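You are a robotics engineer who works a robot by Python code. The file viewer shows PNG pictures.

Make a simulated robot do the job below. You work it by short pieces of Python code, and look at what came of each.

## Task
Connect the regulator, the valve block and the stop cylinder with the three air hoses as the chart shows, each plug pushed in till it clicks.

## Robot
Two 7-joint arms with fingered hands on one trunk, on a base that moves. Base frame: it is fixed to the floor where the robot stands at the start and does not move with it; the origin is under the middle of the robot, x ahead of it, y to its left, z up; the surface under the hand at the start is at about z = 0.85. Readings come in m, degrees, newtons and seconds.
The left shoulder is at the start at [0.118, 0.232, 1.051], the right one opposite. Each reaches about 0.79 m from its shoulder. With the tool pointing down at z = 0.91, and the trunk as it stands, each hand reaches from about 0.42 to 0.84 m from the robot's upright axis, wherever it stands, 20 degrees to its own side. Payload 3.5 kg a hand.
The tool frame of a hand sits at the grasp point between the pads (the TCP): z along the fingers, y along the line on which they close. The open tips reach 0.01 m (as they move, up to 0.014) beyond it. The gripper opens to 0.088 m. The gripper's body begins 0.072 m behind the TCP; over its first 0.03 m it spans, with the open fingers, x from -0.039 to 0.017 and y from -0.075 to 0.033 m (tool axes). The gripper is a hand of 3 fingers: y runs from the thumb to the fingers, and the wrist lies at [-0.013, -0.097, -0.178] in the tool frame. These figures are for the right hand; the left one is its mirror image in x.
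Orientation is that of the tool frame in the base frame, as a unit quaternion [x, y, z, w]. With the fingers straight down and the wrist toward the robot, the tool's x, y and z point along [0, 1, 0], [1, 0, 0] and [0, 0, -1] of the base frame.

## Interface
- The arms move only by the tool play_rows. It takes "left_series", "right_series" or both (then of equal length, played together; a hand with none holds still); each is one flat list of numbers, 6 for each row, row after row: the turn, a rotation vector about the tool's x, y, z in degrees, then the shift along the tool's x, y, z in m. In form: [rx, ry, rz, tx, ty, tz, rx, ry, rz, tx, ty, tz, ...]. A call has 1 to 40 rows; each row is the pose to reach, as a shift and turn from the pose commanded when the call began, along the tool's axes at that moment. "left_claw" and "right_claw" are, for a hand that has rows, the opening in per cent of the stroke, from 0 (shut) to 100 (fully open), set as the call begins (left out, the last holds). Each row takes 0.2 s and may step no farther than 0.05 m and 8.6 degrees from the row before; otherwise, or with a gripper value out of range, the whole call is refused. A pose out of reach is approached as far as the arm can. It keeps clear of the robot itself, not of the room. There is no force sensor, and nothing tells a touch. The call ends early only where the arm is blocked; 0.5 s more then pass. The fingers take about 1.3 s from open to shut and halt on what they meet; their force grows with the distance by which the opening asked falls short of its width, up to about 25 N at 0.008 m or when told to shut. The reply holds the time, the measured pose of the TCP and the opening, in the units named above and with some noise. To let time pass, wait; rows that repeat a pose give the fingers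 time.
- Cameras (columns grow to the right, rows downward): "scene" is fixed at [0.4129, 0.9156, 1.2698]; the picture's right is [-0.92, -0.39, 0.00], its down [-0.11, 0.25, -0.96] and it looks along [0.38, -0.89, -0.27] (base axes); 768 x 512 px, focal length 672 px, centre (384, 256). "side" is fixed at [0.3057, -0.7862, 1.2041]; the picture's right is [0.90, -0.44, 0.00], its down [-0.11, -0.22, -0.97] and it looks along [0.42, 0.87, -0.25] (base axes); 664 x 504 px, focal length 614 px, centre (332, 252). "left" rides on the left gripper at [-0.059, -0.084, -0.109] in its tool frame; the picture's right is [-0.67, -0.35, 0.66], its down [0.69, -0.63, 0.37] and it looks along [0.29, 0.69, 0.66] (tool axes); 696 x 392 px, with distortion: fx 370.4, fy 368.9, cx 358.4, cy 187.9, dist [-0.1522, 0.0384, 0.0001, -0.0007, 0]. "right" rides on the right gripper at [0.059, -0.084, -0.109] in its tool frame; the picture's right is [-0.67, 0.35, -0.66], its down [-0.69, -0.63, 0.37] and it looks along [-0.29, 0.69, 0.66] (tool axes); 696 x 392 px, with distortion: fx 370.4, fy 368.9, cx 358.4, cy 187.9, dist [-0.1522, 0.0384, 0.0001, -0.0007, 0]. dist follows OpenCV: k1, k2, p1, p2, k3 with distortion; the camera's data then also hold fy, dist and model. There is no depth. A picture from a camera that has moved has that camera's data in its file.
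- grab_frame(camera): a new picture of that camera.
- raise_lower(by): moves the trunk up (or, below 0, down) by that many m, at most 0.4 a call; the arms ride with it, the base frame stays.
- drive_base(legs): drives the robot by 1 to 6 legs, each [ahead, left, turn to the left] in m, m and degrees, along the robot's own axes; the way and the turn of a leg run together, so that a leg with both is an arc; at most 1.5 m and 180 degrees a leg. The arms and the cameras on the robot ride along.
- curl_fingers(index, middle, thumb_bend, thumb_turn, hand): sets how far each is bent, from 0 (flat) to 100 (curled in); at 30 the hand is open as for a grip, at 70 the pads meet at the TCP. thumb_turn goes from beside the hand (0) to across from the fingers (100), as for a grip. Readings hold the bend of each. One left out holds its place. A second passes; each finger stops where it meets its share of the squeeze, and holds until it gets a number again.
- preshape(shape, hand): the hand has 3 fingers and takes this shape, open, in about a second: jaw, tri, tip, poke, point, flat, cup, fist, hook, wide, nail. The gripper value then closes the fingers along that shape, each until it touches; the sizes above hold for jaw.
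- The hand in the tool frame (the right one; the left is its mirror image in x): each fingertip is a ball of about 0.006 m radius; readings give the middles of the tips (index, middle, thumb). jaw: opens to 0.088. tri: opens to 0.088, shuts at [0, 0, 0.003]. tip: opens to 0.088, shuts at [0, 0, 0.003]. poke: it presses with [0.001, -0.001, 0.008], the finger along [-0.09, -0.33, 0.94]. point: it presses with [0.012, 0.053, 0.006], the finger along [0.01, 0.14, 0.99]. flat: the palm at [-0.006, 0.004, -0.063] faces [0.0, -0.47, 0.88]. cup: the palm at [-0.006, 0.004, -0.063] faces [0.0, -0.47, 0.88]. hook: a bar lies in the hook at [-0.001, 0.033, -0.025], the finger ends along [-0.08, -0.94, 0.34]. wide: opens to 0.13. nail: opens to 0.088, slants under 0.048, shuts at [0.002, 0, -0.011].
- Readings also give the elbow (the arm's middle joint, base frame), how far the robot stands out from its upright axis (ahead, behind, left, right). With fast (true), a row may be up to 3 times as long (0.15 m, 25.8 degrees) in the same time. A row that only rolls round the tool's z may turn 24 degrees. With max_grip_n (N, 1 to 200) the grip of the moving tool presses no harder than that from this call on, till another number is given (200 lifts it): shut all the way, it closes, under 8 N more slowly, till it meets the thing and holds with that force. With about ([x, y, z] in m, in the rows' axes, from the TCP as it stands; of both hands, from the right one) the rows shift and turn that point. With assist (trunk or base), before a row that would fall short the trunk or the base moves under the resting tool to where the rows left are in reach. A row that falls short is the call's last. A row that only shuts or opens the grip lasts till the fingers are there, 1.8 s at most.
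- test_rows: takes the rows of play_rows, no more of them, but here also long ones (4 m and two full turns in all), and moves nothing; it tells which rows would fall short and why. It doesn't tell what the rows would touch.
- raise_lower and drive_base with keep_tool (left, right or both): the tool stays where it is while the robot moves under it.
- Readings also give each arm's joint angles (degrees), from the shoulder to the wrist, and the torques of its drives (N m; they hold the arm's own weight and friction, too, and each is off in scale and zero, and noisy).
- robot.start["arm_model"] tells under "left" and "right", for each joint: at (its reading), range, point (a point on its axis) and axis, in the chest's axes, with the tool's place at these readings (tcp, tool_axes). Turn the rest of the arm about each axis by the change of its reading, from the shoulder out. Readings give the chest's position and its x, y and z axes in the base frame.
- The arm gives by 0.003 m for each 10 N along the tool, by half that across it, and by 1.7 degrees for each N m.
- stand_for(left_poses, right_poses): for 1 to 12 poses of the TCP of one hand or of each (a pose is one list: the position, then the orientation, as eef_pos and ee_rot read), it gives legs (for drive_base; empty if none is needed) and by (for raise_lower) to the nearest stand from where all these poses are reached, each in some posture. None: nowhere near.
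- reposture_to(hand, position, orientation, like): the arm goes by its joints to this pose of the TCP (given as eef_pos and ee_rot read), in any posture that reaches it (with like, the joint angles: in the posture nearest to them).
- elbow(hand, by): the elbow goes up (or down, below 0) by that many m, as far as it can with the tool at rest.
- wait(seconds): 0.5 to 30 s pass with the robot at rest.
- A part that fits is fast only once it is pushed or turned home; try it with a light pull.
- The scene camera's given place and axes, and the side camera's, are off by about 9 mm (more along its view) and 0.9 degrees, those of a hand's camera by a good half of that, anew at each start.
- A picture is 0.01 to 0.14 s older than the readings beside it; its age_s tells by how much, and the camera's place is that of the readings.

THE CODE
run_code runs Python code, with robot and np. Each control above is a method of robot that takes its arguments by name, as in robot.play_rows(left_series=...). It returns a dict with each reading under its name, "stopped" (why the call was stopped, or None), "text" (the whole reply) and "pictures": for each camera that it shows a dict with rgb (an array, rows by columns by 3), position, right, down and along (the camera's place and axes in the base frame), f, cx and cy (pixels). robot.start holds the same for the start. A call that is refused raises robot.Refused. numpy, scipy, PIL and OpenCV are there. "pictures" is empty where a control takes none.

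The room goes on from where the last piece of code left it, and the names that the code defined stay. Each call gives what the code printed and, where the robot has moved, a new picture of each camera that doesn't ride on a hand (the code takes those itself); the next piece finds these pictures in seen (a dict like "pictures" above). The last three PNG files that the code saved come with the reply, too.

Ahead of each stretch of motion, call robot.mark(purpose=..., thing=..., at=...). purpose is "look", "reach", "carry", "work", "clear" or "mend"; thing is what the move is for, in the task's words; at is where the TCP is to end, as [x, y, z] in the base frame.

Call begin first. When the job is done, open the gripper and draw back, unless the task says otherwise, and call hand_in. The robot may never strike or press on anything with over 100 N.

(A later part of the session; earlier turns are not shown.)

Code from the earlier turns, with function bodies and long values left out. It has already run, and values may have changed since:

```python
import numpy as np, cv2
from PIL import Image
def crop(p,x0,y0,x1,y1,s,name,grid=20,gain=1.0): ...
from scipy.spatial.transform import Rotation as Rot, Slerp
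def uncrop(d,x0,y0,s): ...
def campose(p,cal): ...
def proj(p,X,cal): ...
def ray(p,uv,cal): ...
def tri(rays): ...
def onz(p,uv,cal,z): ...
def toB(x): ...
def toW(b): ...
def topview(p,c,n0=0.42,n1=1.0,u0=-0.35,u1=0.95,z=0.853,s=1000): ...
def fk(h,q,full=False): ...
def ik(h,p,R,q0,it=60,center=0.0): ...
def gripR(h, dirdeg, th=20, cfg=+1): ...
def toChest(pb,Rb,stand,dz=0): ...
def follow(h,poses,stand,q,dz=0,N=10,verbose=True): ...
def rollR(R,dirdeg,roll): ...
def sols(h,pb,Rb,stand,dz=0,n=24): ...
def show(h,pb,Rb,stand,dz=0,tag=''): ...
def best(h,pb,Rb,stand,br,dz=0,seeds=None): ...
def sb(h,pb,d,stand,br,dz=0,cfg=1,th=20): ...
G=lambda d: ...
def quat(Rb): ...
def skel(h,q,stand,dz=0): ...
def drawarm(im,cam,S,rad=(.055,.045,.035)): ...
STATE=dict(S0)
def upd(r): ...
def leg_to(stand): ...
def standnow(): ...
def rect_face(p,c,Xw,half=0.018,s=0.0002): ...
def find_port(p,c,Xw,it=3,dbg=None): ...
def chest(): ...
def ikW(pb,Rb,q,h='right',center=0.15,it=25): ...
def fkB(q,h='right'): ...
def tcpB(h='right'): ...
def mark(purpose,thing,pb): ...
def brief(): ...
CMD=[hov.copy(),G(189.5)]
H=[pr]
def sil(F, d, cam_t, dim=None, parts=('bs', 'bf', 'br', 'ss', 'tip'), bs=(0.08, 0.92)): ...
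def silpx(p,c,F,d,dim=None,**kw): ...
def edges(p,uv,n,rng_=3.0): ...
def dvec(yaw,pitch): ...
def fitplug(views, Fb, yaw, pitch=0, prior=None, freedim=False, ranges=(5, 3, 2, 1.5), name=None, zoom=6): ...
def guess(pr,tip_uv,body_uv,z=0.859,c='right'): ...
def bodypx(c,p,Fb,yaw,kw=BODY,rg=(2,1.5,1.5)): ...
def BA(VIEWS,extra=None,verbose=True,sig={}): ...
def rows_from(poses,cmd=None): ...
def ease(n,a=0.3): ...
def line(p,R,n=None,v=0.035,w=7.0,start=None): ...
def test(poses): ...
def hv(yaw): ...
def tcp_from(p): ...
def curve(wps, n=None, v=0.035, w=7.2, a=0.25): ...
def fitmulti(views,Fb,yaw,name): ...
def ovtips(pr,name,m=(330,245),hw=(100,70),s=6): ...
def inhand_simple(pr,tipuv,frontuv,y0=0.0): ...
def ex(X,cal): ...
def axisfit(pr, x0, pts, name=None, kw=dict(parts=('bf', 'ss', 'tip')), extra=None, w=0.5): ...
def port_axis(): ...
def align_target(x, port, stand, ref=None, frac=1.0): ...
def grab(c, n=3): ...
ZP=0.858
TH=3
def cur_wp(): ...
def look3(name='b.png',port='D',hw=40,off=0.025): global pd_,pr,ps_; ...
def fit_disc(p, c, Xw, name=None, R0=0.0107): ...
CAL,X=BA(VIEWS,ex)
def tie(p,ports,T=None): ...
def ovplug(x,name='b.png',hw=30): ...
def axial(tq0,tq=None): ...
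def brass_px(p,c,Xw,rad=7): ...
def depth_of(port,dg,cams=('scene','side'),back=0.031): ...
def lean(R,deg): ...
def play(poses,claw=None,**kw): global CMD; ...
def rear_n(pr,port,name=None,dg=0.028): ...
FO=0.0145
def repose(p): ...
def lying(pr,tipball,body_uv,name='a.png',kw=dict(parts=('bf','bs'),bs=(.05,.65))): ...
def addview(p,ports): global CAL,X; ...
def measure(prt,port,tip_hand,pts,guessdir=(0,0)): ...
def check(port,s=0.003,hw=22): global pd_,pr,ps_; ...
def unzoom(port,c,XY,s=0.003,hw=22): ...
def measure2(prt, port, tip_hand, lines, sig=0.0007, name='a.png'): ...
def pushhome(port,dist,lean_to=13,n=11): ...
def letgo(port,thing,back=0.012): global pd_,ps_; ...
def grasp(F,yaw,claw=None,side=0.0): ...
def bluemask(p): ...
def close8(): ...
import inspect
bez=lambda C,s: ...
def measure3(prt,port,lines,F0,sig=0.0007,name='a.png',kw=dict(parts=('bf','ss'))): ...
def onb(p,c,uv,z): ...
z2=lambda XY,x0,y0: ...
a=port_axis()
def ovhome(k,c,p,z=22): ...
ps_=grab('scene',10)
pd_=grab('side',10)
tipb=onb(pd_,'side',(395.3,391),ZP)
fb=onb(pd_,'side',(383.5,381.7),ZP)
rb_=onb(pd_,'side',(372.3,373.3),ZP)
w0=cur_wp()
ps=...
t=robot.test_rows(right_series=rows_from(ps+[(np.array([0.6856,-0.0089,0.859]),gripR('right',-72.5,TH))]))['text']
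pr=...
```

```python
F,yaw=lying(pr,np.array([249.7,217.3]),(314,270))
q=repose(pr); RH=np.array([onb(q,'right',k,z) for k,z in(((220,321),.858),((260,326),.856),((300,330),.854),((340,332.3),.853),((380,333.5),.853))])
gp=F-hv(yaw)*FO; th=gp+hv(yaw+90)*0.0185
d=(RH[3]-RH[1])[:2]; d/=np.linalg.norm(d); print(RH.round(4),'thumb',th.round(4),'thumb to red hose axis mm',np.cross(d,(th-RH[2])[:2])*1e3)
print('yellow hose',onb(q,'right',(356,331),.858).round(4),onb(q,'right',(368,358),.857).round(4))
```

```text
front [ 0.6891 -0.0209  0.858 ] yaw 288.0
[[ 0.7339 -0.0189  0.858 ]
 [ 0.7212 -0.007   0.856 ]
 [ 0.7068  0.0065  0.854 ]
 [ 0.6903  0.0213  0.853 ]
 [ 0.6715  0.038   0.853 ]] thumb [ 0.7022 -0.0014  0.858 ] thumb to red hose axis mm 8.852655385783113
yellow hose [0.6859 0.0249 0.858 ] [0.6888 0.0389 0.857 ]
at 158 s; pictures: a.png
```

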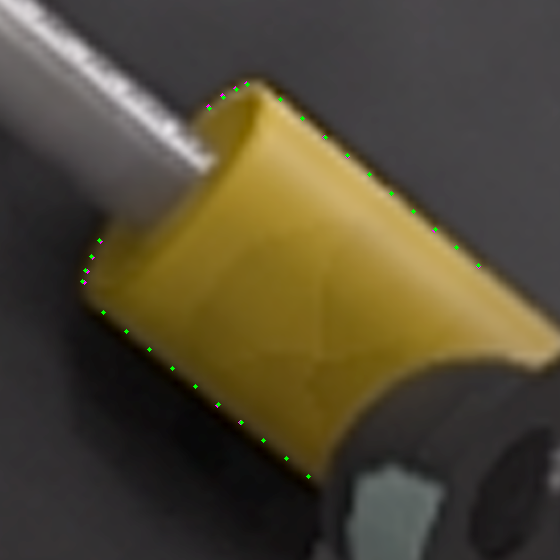

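```python
pr,f=grasp(F,yaw,side=-0.0012)
crop(pr,230,150,450,360,5,'b.png',grid=10,gain=1.4);
```

```text
t 158.8 stopped None tcp [ 0.683  -0.0072  0.86  ] open 0.0222 q [119.9, 80.0, -123.5, 79.0, -116.1, 129.3, -52.7] elbow [0.496 0.022 1.14 ] chest z 1.0367
   tips [[0.0049, 0.0184, 0.0044], [-0.0089, 0.0176, 0.0033], [0.0008, -0.0189, 0.0026]] torq [6.34, 0.07, 6.19, -2.01, 0.1, 0.15, 0.08] bend [59.0, 60.0, 60.0, 100.0]
   off cmd mm [ 0.7 -0.3  1.2] deg [-0.15 -0.06  0.03]
by camera [ 0.6815 -0.0051  0.8611] front in tool [15.7385 -1.0375  3.9919]
at 159 s; pictures: scene, side, b.png
```

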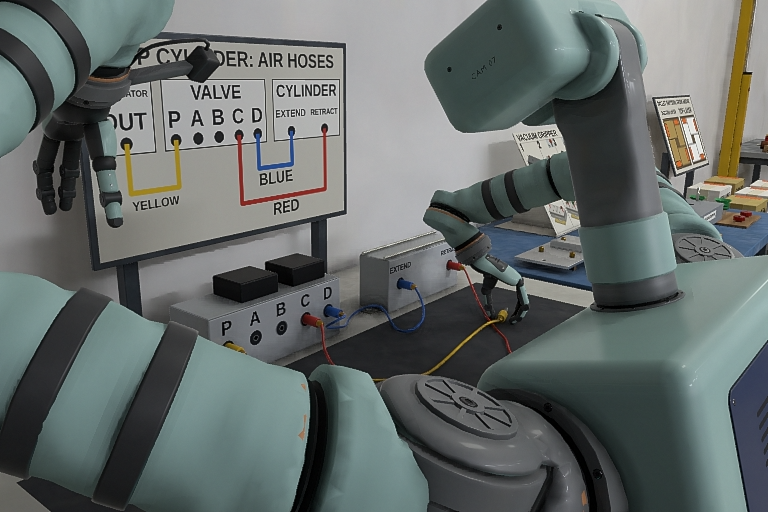

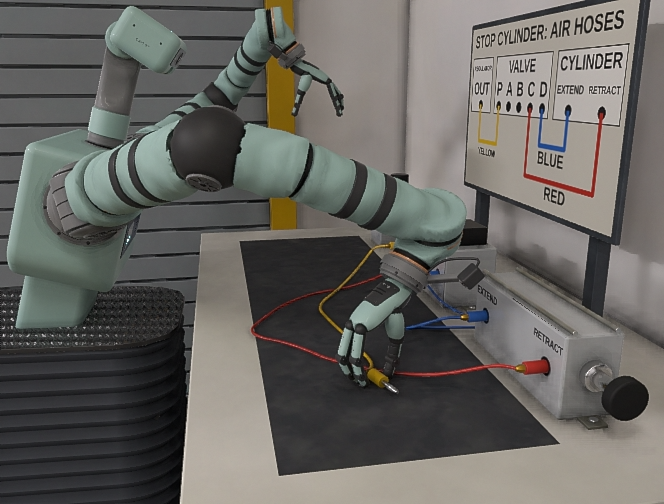

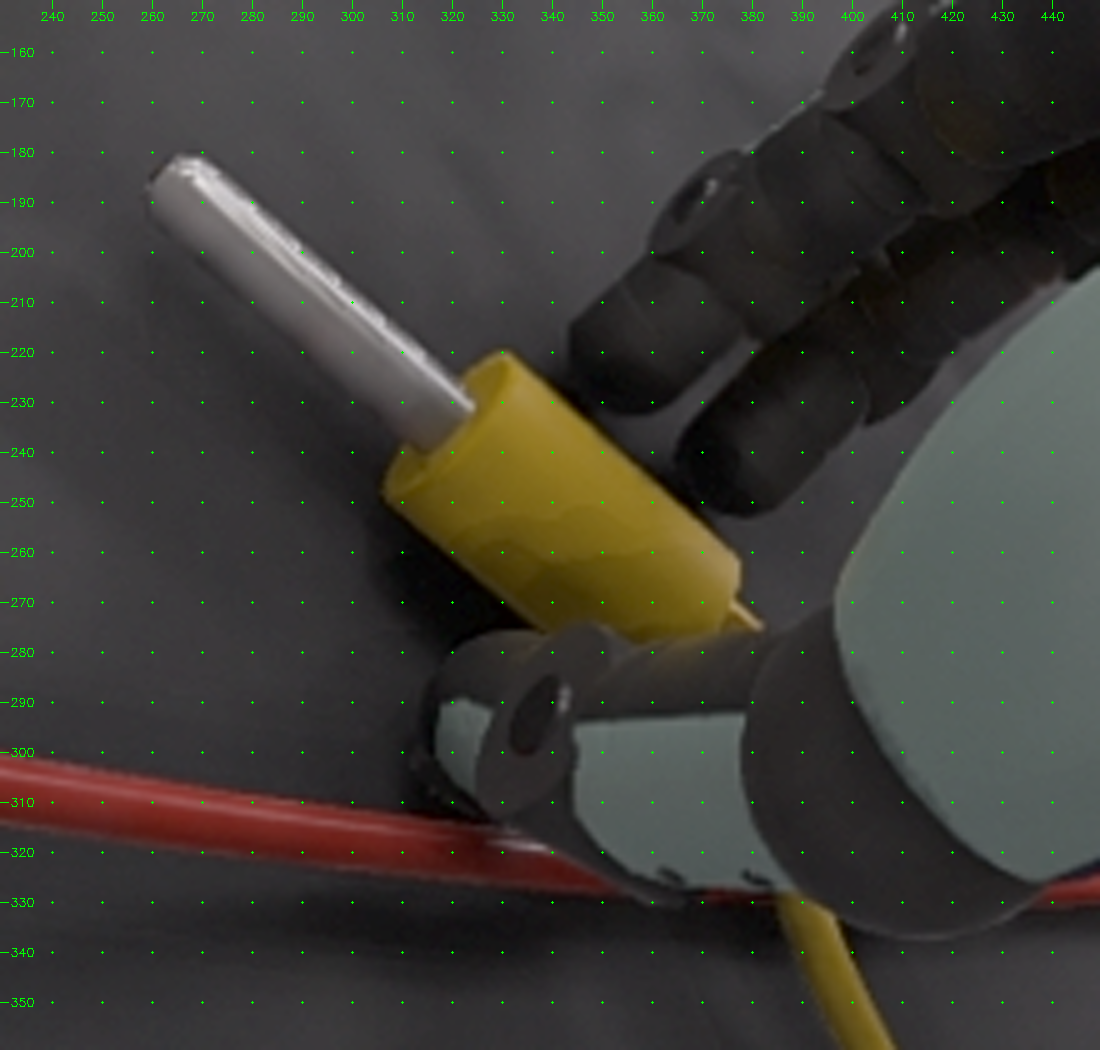

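```python
p1=CMD[0]+hv(yaw)*0.0016+hv(yaw+90)*0.0003
play([(p1,CMD[1])]*4,claw=0,max_grip_n=8)
if STATE['right_opening']>0.014: play([(CMD[0],CMD[1])]*2)
pr=grab('right',2); crop(pr,230,150,430,340,5,'a.png',grid=10,gain=1.4)
print(STATE['robot x, y, heading']); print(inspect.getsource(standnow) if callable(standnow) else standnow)
print([k for k in STATE.keys()])
```

```text
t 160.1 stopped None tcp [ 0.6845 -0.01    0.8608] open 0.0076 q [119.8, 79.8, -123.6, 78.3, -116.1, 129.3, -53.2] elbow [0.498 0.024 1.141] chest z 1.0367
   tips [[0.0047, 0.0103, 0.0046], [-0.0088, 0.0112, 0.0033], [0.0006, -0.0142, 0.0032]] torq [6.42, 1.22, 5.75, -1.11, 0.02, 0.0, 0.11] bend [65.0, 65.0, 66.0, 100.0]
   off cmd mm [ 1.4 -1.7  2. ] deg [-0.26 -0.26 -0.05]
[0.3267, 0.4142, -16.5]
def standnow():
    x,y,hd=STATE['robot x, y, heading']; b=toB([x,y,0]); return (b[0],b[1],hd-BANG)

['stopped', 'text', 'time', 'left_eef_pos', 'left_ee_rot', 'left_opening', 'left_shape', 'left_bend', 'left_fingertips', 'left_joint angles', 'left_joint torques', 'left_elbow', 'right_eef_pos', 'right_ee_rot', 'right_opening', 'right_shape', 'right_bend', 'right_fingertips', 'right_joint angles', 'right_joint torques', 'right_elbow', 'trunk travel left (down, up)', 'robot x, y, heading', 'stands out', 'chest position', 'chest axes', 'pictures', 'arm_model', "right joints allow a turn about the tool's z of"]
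at 160 s; pictures: scene, side, a.png
```

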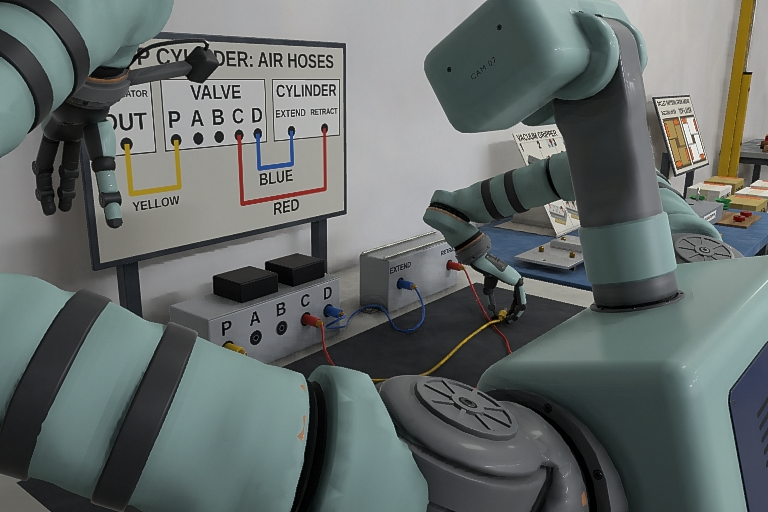

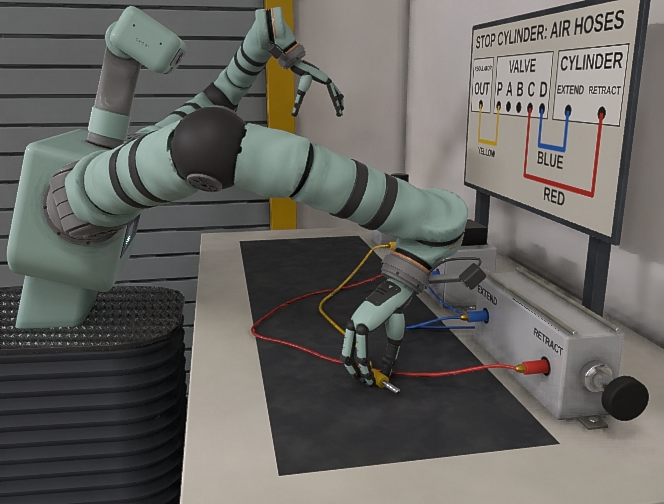

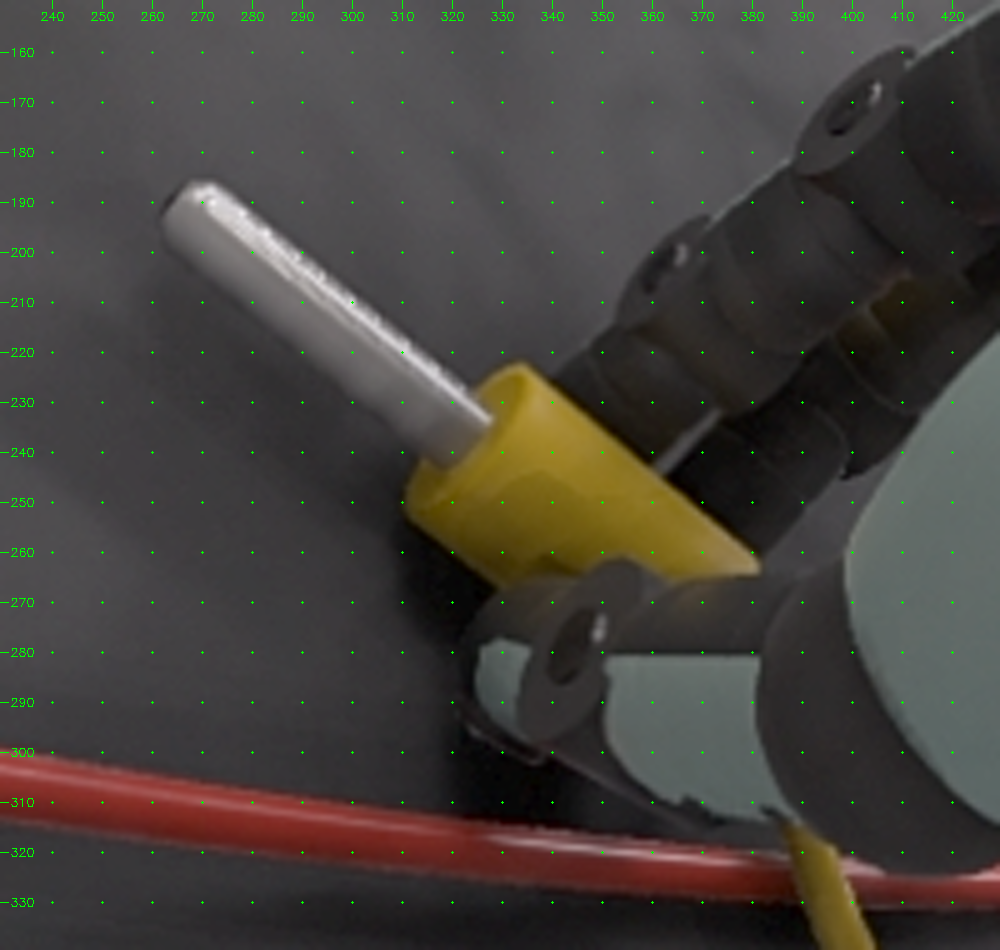

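```python
r=robot.grab_frame(camera='right'); print({k:r[k] for k in r if k in('time','right_opening','right_bend','right_fingertips','right_eef_pos','stands out')})
print(standnow(), STATE['stands out'])
w0=cur_wp(); print(w0)
wps=[w0,[w0[0],w0[1]+0.003,0.888,w0[3]+2,TH],[0.69,0.10,0.95,315,TH],[0.70,0.28,0.985,345,TH],[0.705,0.405,0.975,360,TH]]
ps=curve(wps,n=21); print(max(np.linalg.norm(ps[i+1][0]-ps[i][0]) for i in range(len(ps)-1)))
PO=toB(X['OUT']); st=np.array(standnow()); tgt=np.array([0.19,0.715,0]); 
# the OUT poses as they would lie for the present stand
def rel(p,R):
    Q=Rot.from_euler('z',st[2]-tgt[2],degrees=True).as_matrix(); return Q@(p-[tgt[0],tgt[1],0])+[st[0],st[1],0],Q@R
test(ps+[rel(PO-a*0.088,gripR('right',0,3)),rel(PO-a*0.03,gripR('right',0,3)),rel(PO+a*0.015,gripR('right',0,13))]); print(leg_to(tgt))
```

```text
{}
(np.float64(0.20415674282806862), np.float64(0.4864304208803494), np.float64(-1.0033933350876865)) [0.628, 0.256, 0.514, 0.53]
[np.float64(0.6830925289522505), np.float64(-0.008337706262346941), np.float64(0.8588), np.float64(287.9837055393076), np.float64(3.0)]
0.02708464124745407
every row is in reach
right fingertips at the last pose, as now bent (base frame): [[0.965, 0.165, 0.898], [0.951, 0.168, 0.896], [0.967, 0.188, 0.898]]
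[-0.016157795381871783, 0.22843977735333368, 1.0033933350876865]
at 160 s; pictures: scene, side
```

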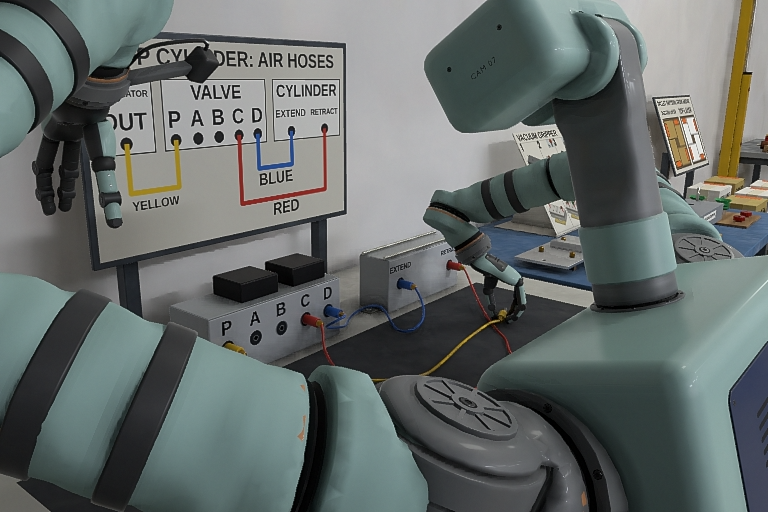

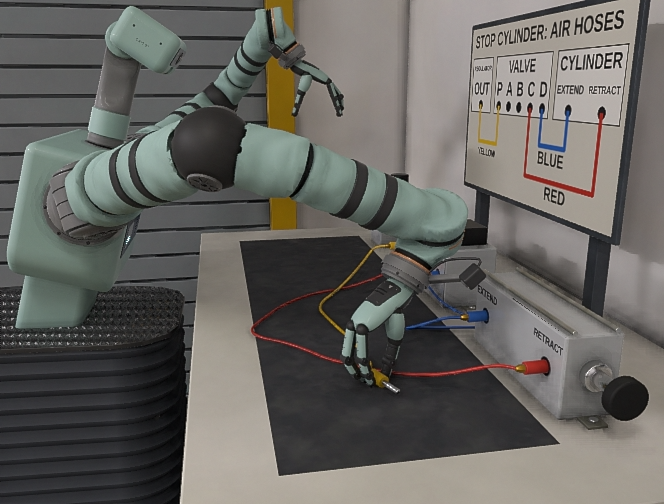

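```python
mark('carry','yellow hose plug to the regulator OUT port',PO-a*0.088)
play(curve([w0,[w0[0],w0[1]+0.001,0.875,w0[3],TH],[w0[0],w0[1]+0.005,0.892,w0[3]+2,TH]],n=4,a=.45))
pr=grab('right',2); crop(pr,230,150,430,340,5,'a.png',grid=10,gain=1.4);
```

```text
t 161.3 stopped None tcp [ 0.6836 -0.0039  0.8921] open 0.0075 q [126.3, 80.6, -126.6, 79.9, -118.9, 134.1, -57.8] elbow [0.489 0.025 1.158] chest z 1.0366
   tips [[0.0047, 0.0103, 0.0046], [-0.0088, 0.0112, 0.0033], [-0.0009, -0.0126, 0.003]] torq [6.94, -0.85, 6.03, -2.4, -0.06, 0.17, 0.07] bend [65.0, 65.0, 66.0, 100.0]
   off cmd mm [ 0.5 -0.6  0.1] deg [-0.01 -0.22 -0.02]
at 161 s; pictures: scene, side, a.png
```

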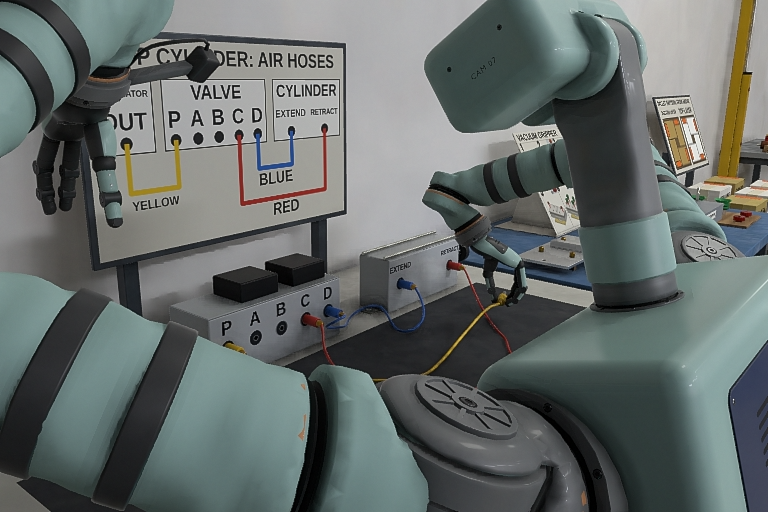

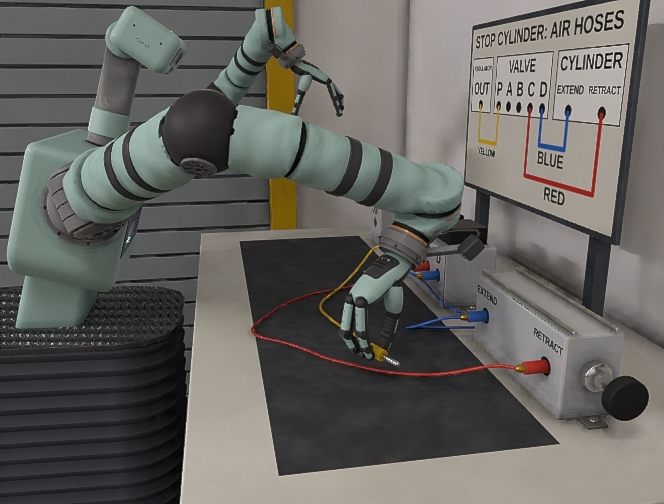

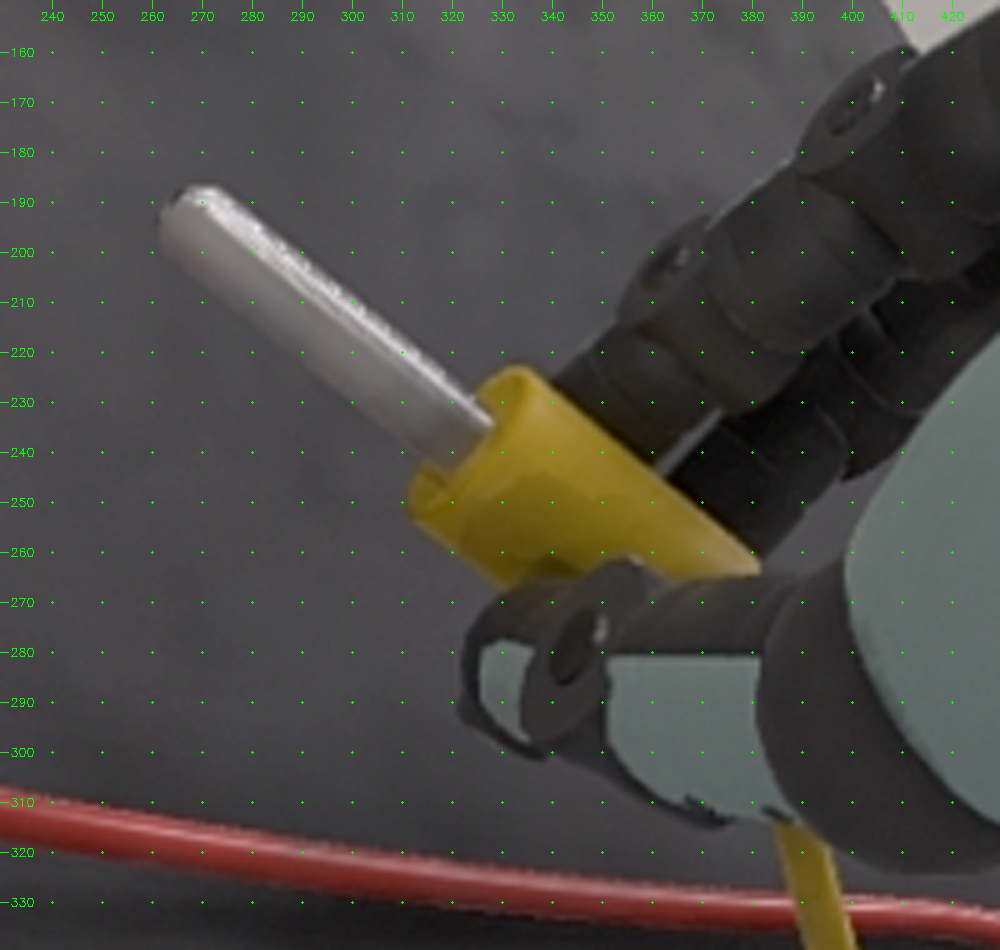

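```python
w0=cur_wp()
wps=[w0,[0.688,0.09,0.945,313,TH],[0.70,0.28,0.98,345,TH],[0.705,0.405,0.97,360,TH]]
ps=curve(wps,n=18)
play(ps)
pr=grab('right',2); crop(pr,230,150,430,340,5,'a.png',grid=10,gain=1.4);
```

```text
t 165.8 stopped None tcp [0.7056 0.4042 0.9697] open 0.0069 q [140.1, 36.3, -104.1, 92.3, -117.4, 135.0, -67.5] elbow [0.567 0.247 1.222] chest z 1.0369
   tips [[0.0047, 0.0103, 0.0046], [-0.0088, 0.0112, 0.0033], [0.0004, -0.0115, 0.002]] torq [8.56, 4.08, 6.22, -2.77, -0.19, 0.12, 0.06] bend [65.0, 65.0, 67.0, 100.0]
   off cmd mm [ 0.6 -0.8 -0.3] deg [-0.18  0.08 -0.04]
at 166 s; pictures: scene, side, a.png
```

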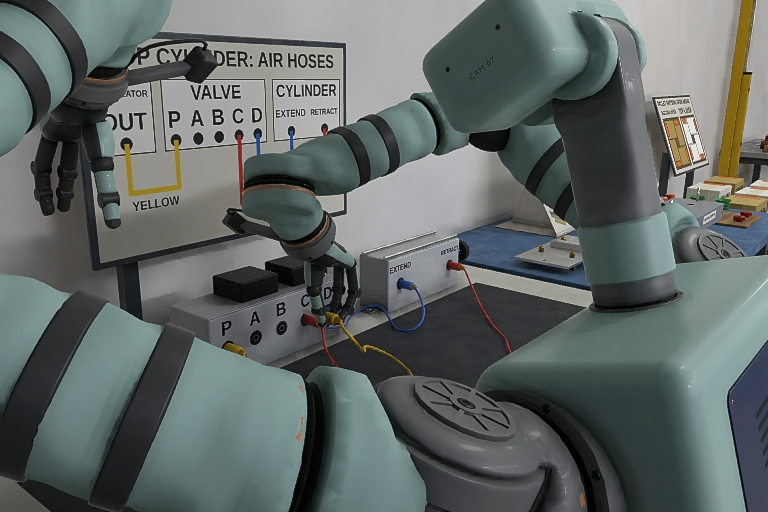

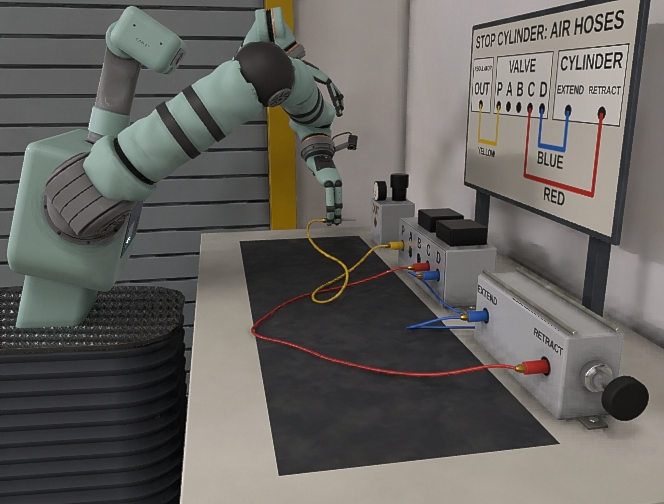

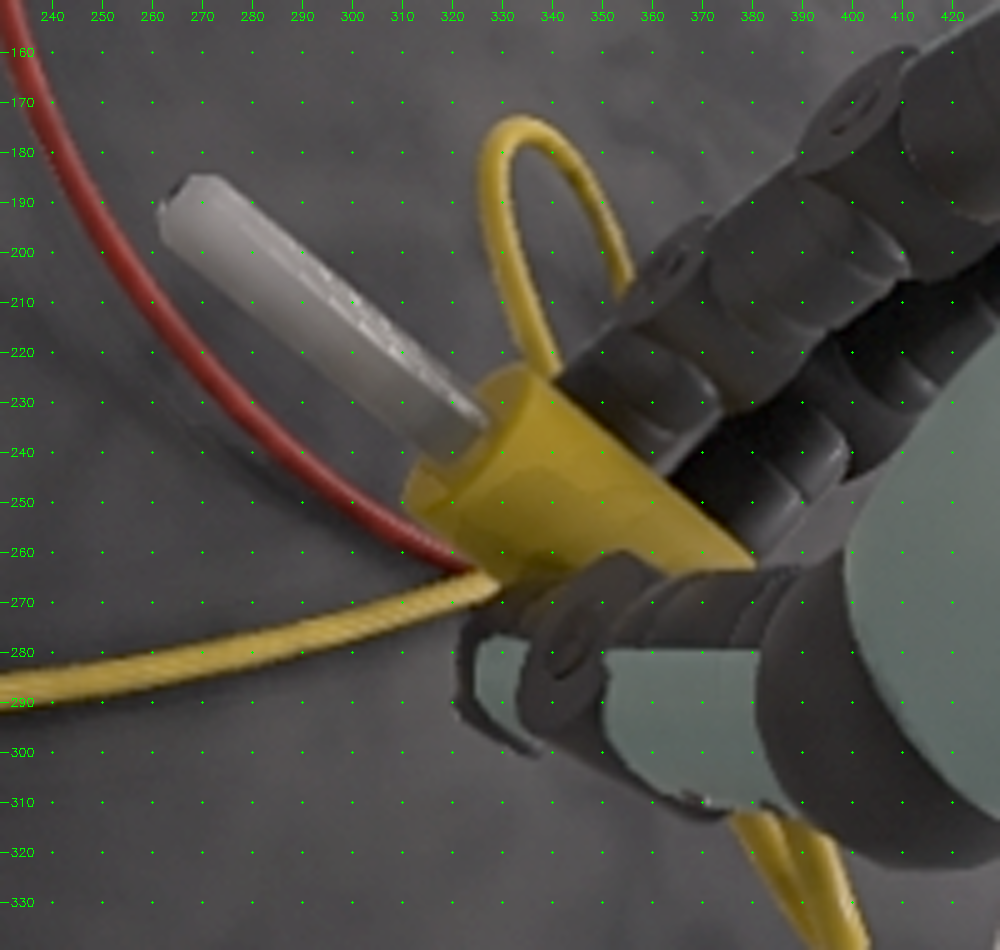

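```python
r=upd(robot.drive_base(legs=[leg_to(tgt)])); print(r['stopped']); brief(); print(standnow())
pr=grab('right',3); L=[tcpB(),tcp_from(pr)]; CMD=[np.mean([k[0] for k in L],0),Rot.from_matrix([k[1] for k in L]).mean().as_matrix()]; print(cur_wp(),L[0][0],L[1][0])
Image.fromarray(pr['rgb']).resize((1392,784)).save('a.png')
```

```text
None
t 168.2 stopped None tcp [0.6928 0.6432 0.9707] open 0.0069 q [140.1, 36.3, -104.1, 92.3, -117.4, 135.0, -67.5] elbow [0.557 0.484 1.222] chest z 1.0372
   tips [[0.0047, 0.0103, 0.0046], [-0.0088, 0.0112, 0.0033], [0.0004, -0.0115, 0.002]] torq [8.15, 3.93, 6.19, -2.92, -0.19, 0.1, 0.08] bend [65.0, 65.0, 67.0, 100.0]
(np.float64(0.1910581733528373), np.float64(0.720437765802902), np.float64(0.09660666491231318))
[np.float64(0.6928410393362381), np.float64(0.6431135387248583), np.float64(0.9702351977638668), np.float64(0.8212811585020446), np.float64(3.01984611883392)] [0.6928 0.6432 0.9707] [0.6928 0.643  0.9698]
at 168 s; pictures: scene, side, a.png
```

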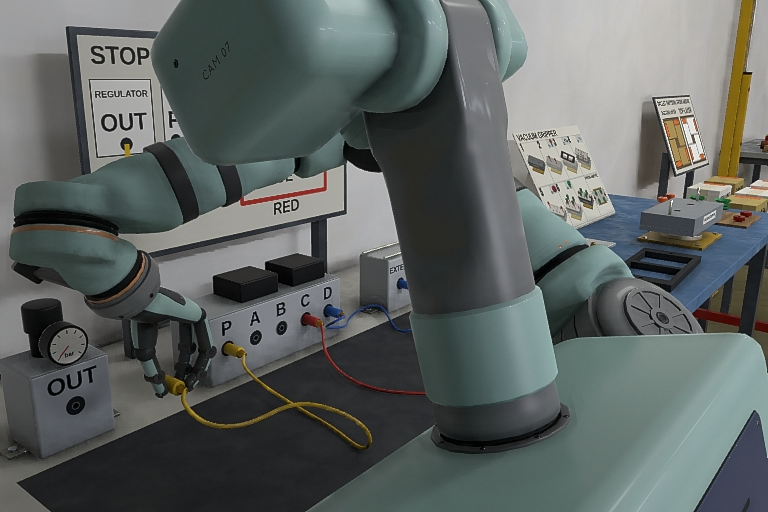

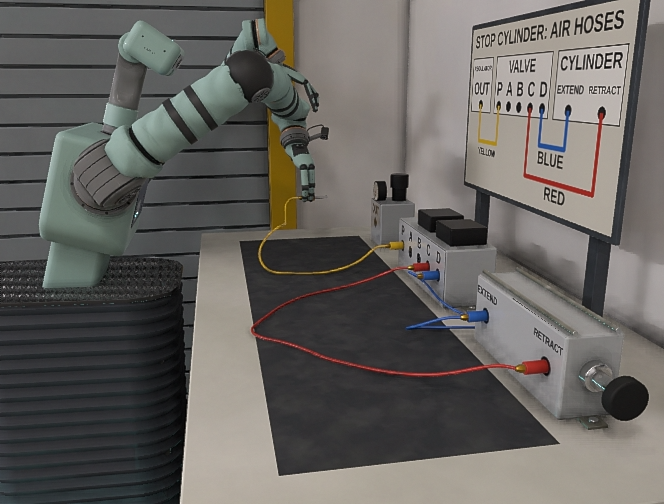

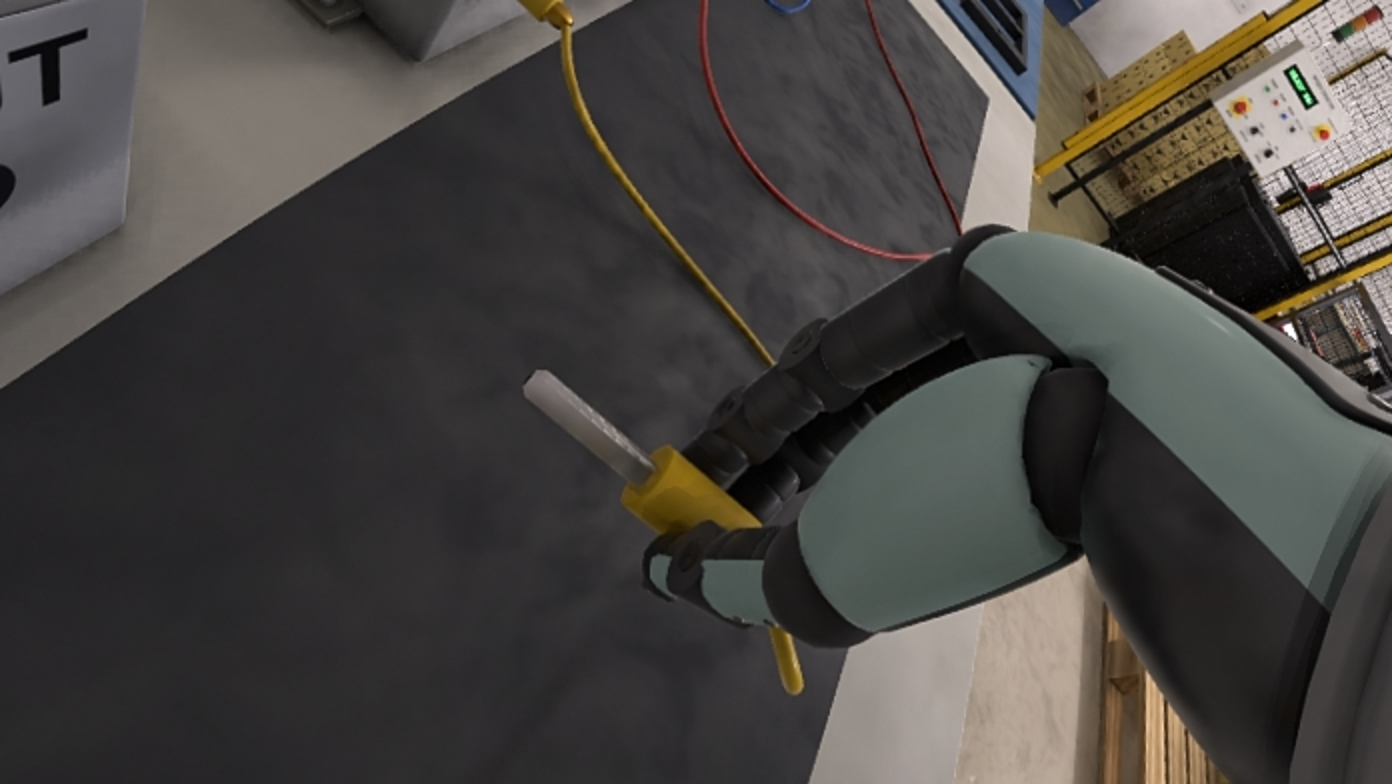

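```python
ps_=grab('scene',8); pd_=grab('side',8); T=[]
for c,p,box,s in(('scene',ps_,(0,285,130,465),5),('side',pd_,(360,165,425,255),10)):
    im=crop(p,*box,s,None,grid=10,gain=1.4)
    for n_,col in((0.853,(255,0,255)),):
        for th in np.linspace(0,2*np.pi,30):
            k=(proj(p,toW([n_,PO[1]+0.021*np.cos(th),0.972+0.021*np.sin(th)]),CAL[c])-box[:2]+.5)*s; cv2.circle(im,tuple(k.astype(int).tolist()),2,col,-1)
    k=(proj(p,X['OUT'],CAL[c])-box[:2]+.5)*s; cv2.circle(im,tuple(k.astype(int).tolist()),3,(255,0,0),-1)
    T.append(im)
Image.fromarray(np.hstack(T)).save('a.png')
```

```text
at 168 s; pictures: a.png
```

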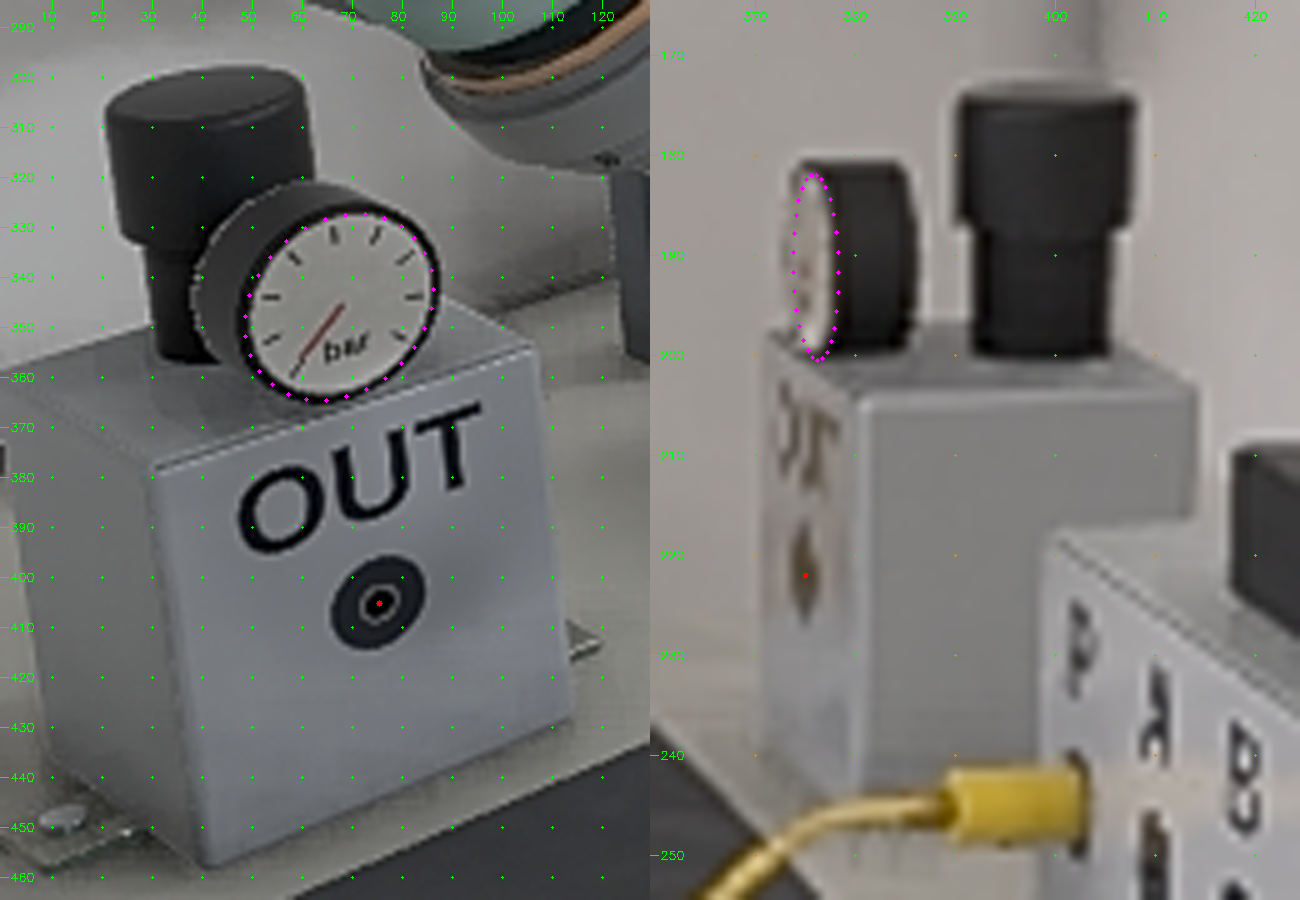

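```python
w0=cur_wp()
ps=curve([w0,[0.728,0.659,0.925,0,TH],[PO[0]-0.088,PO[1]-0.002,0.903,-1,TH]],n=7)
play(ps); look3(port='OUT',off=0.06,hw=66)
Image.fromarray(pr['rgb']).resize((1392,784)).save('c.png')
```

```text
t 170.0 stopped None tcp [0.7612 0.6642 0.9026] open 0.0069 q [130.6, 24.6, -108.1, 71.3, -119.1, 128.7, -71.1] elbow [0.588 0.531 1.162] chest z 1.0372
   tips [[0.0047, 0.0103, 0.0046], [-0.0088, 0.0112, 0.0033], [0.0004, -0.0115, 0.002]] torq [9.79, 5.03, 6.0, -2.36, -0.28, 0.0, 0.14] bend [65.0, 65.0, 67.0, 100.0]
   off cmd mm [-2.7 -0.4 -0.4] deg [-0.18  0.31  0.04]
tcp by camera [0.7609 0.6657 0.9027] port px [167.6957 100.105 ]
at 170 s; pictures: scene, side, b.png, a.png, c.png
```

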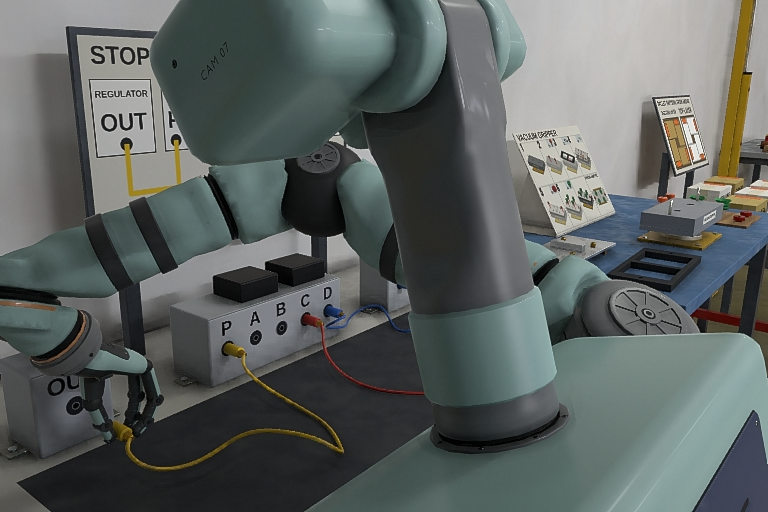

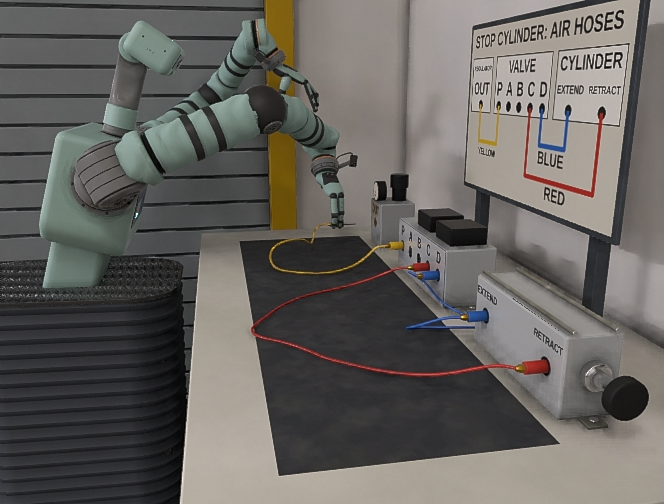

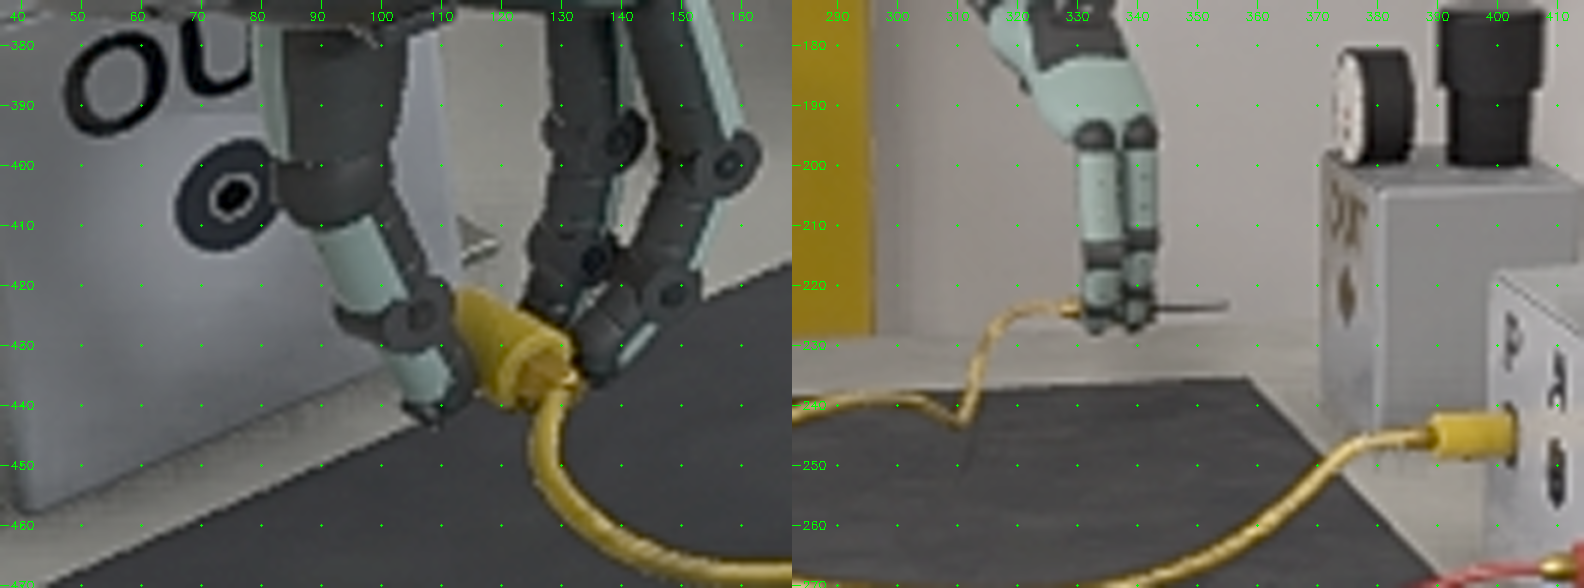

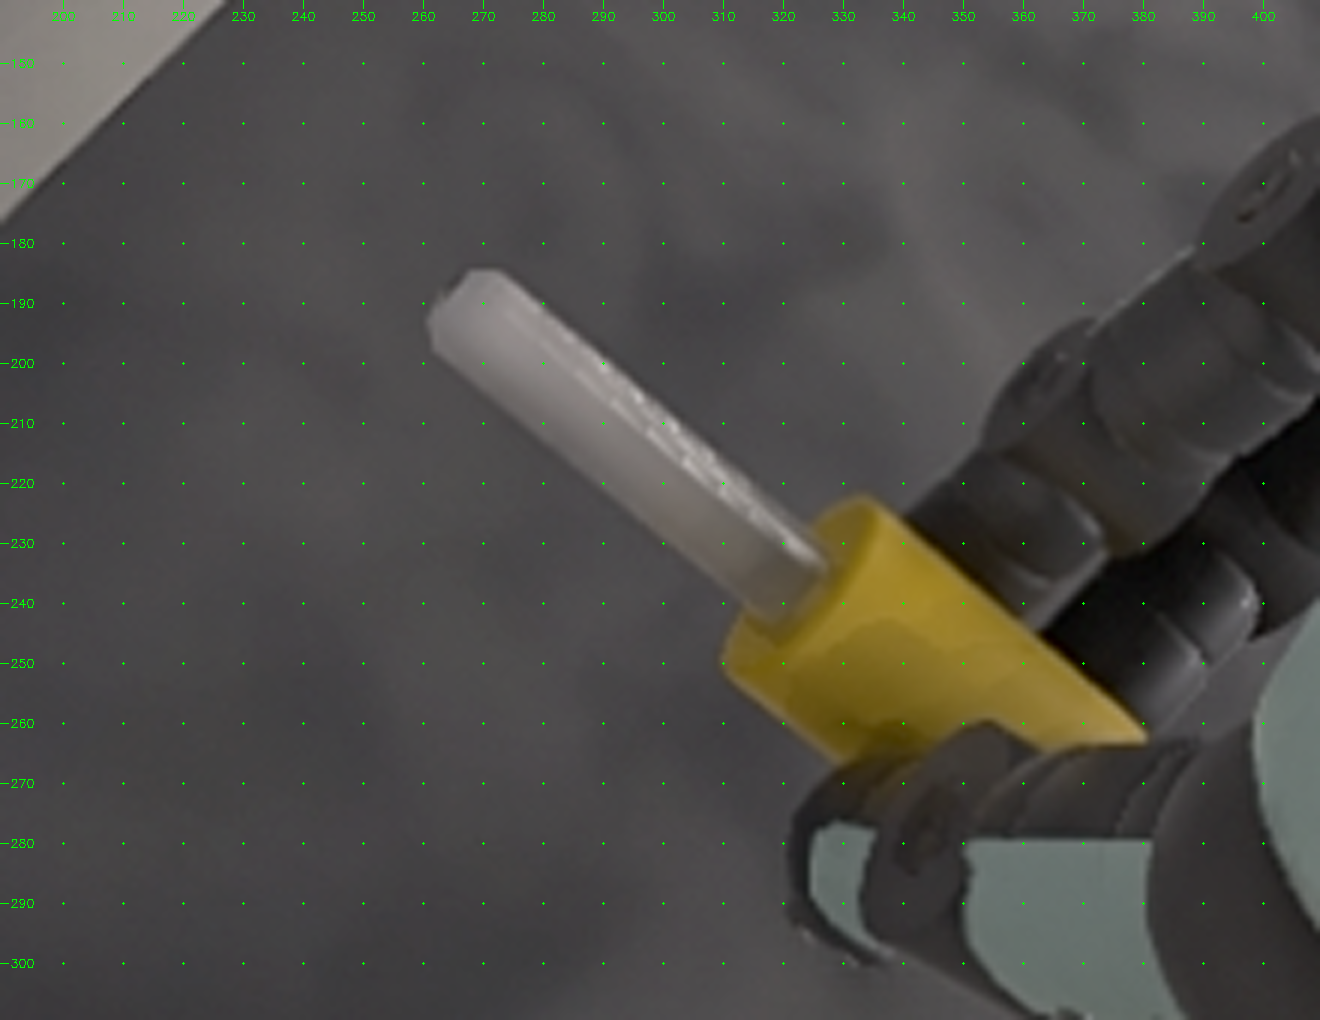

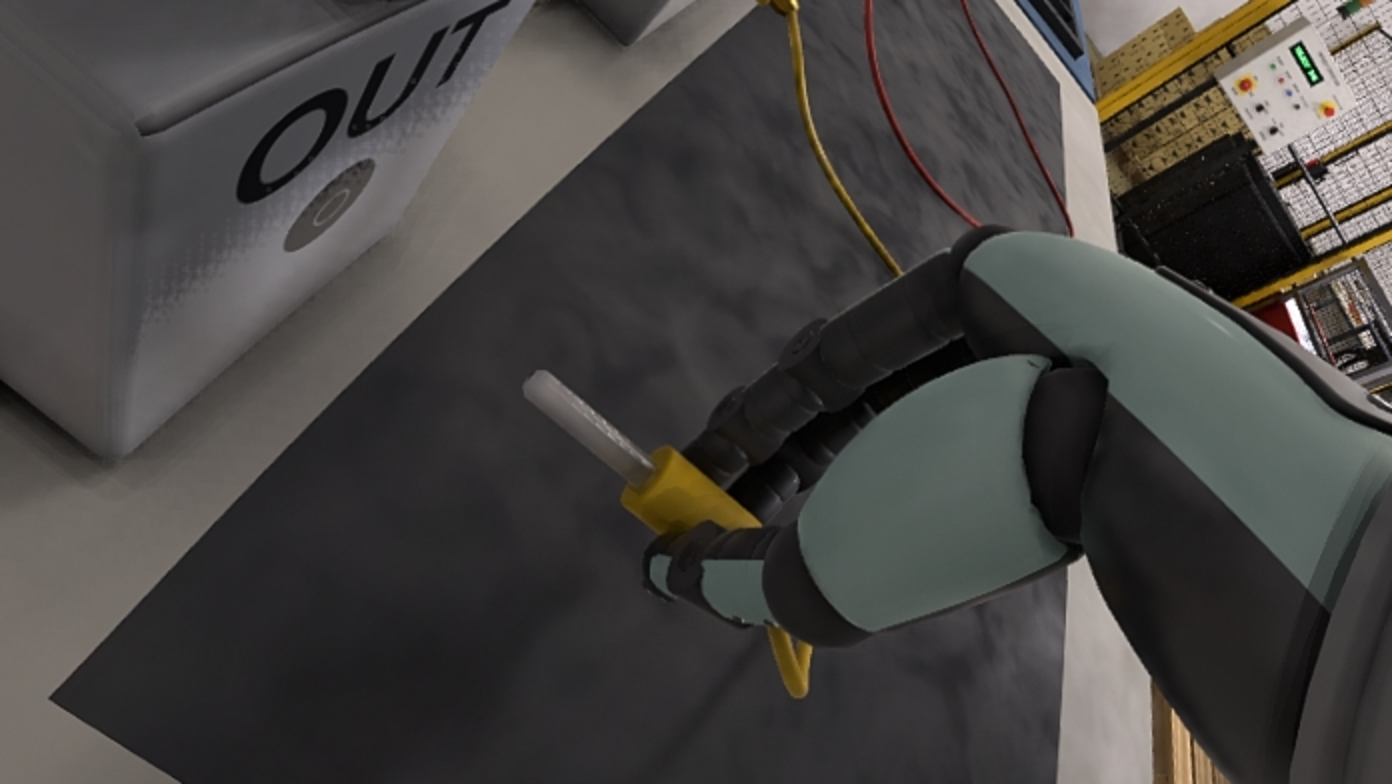

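```python
CMD[0]=CMD[0]+np.array([-0.0018,0.0002,-0.0002])
pd_=grab('side',14)
prt=addview(repose(pr),['OUT']); a=port_axis()
T=[crop(ps_,105,412,145,447,20,None,grid=5,gain=1.3),crop(pd_,320,206,360,241,20,None,grid=5,gain=1.1)]
Image.fromarray(np.hstack(T)).save('b.png')
print(proj(pd_,X['OUT'],CAL['side']),proj(ps_,X['OUT'],CAL['scene']),a)
```

```text
OUT disc shift px [-2.3  0.2]
OUT [0.8522 0.667  0.9004]
tie deg [-0.    0.02  0.  ] mm (bench) [-0.2 -0.2  0.1] res [ 0.1 -0. ]
[375.0098 221.9861] [ 75.2806 405.2157] [1.     0.0057 0.    ]
at 170 s; pictures: c.png, b.png
```

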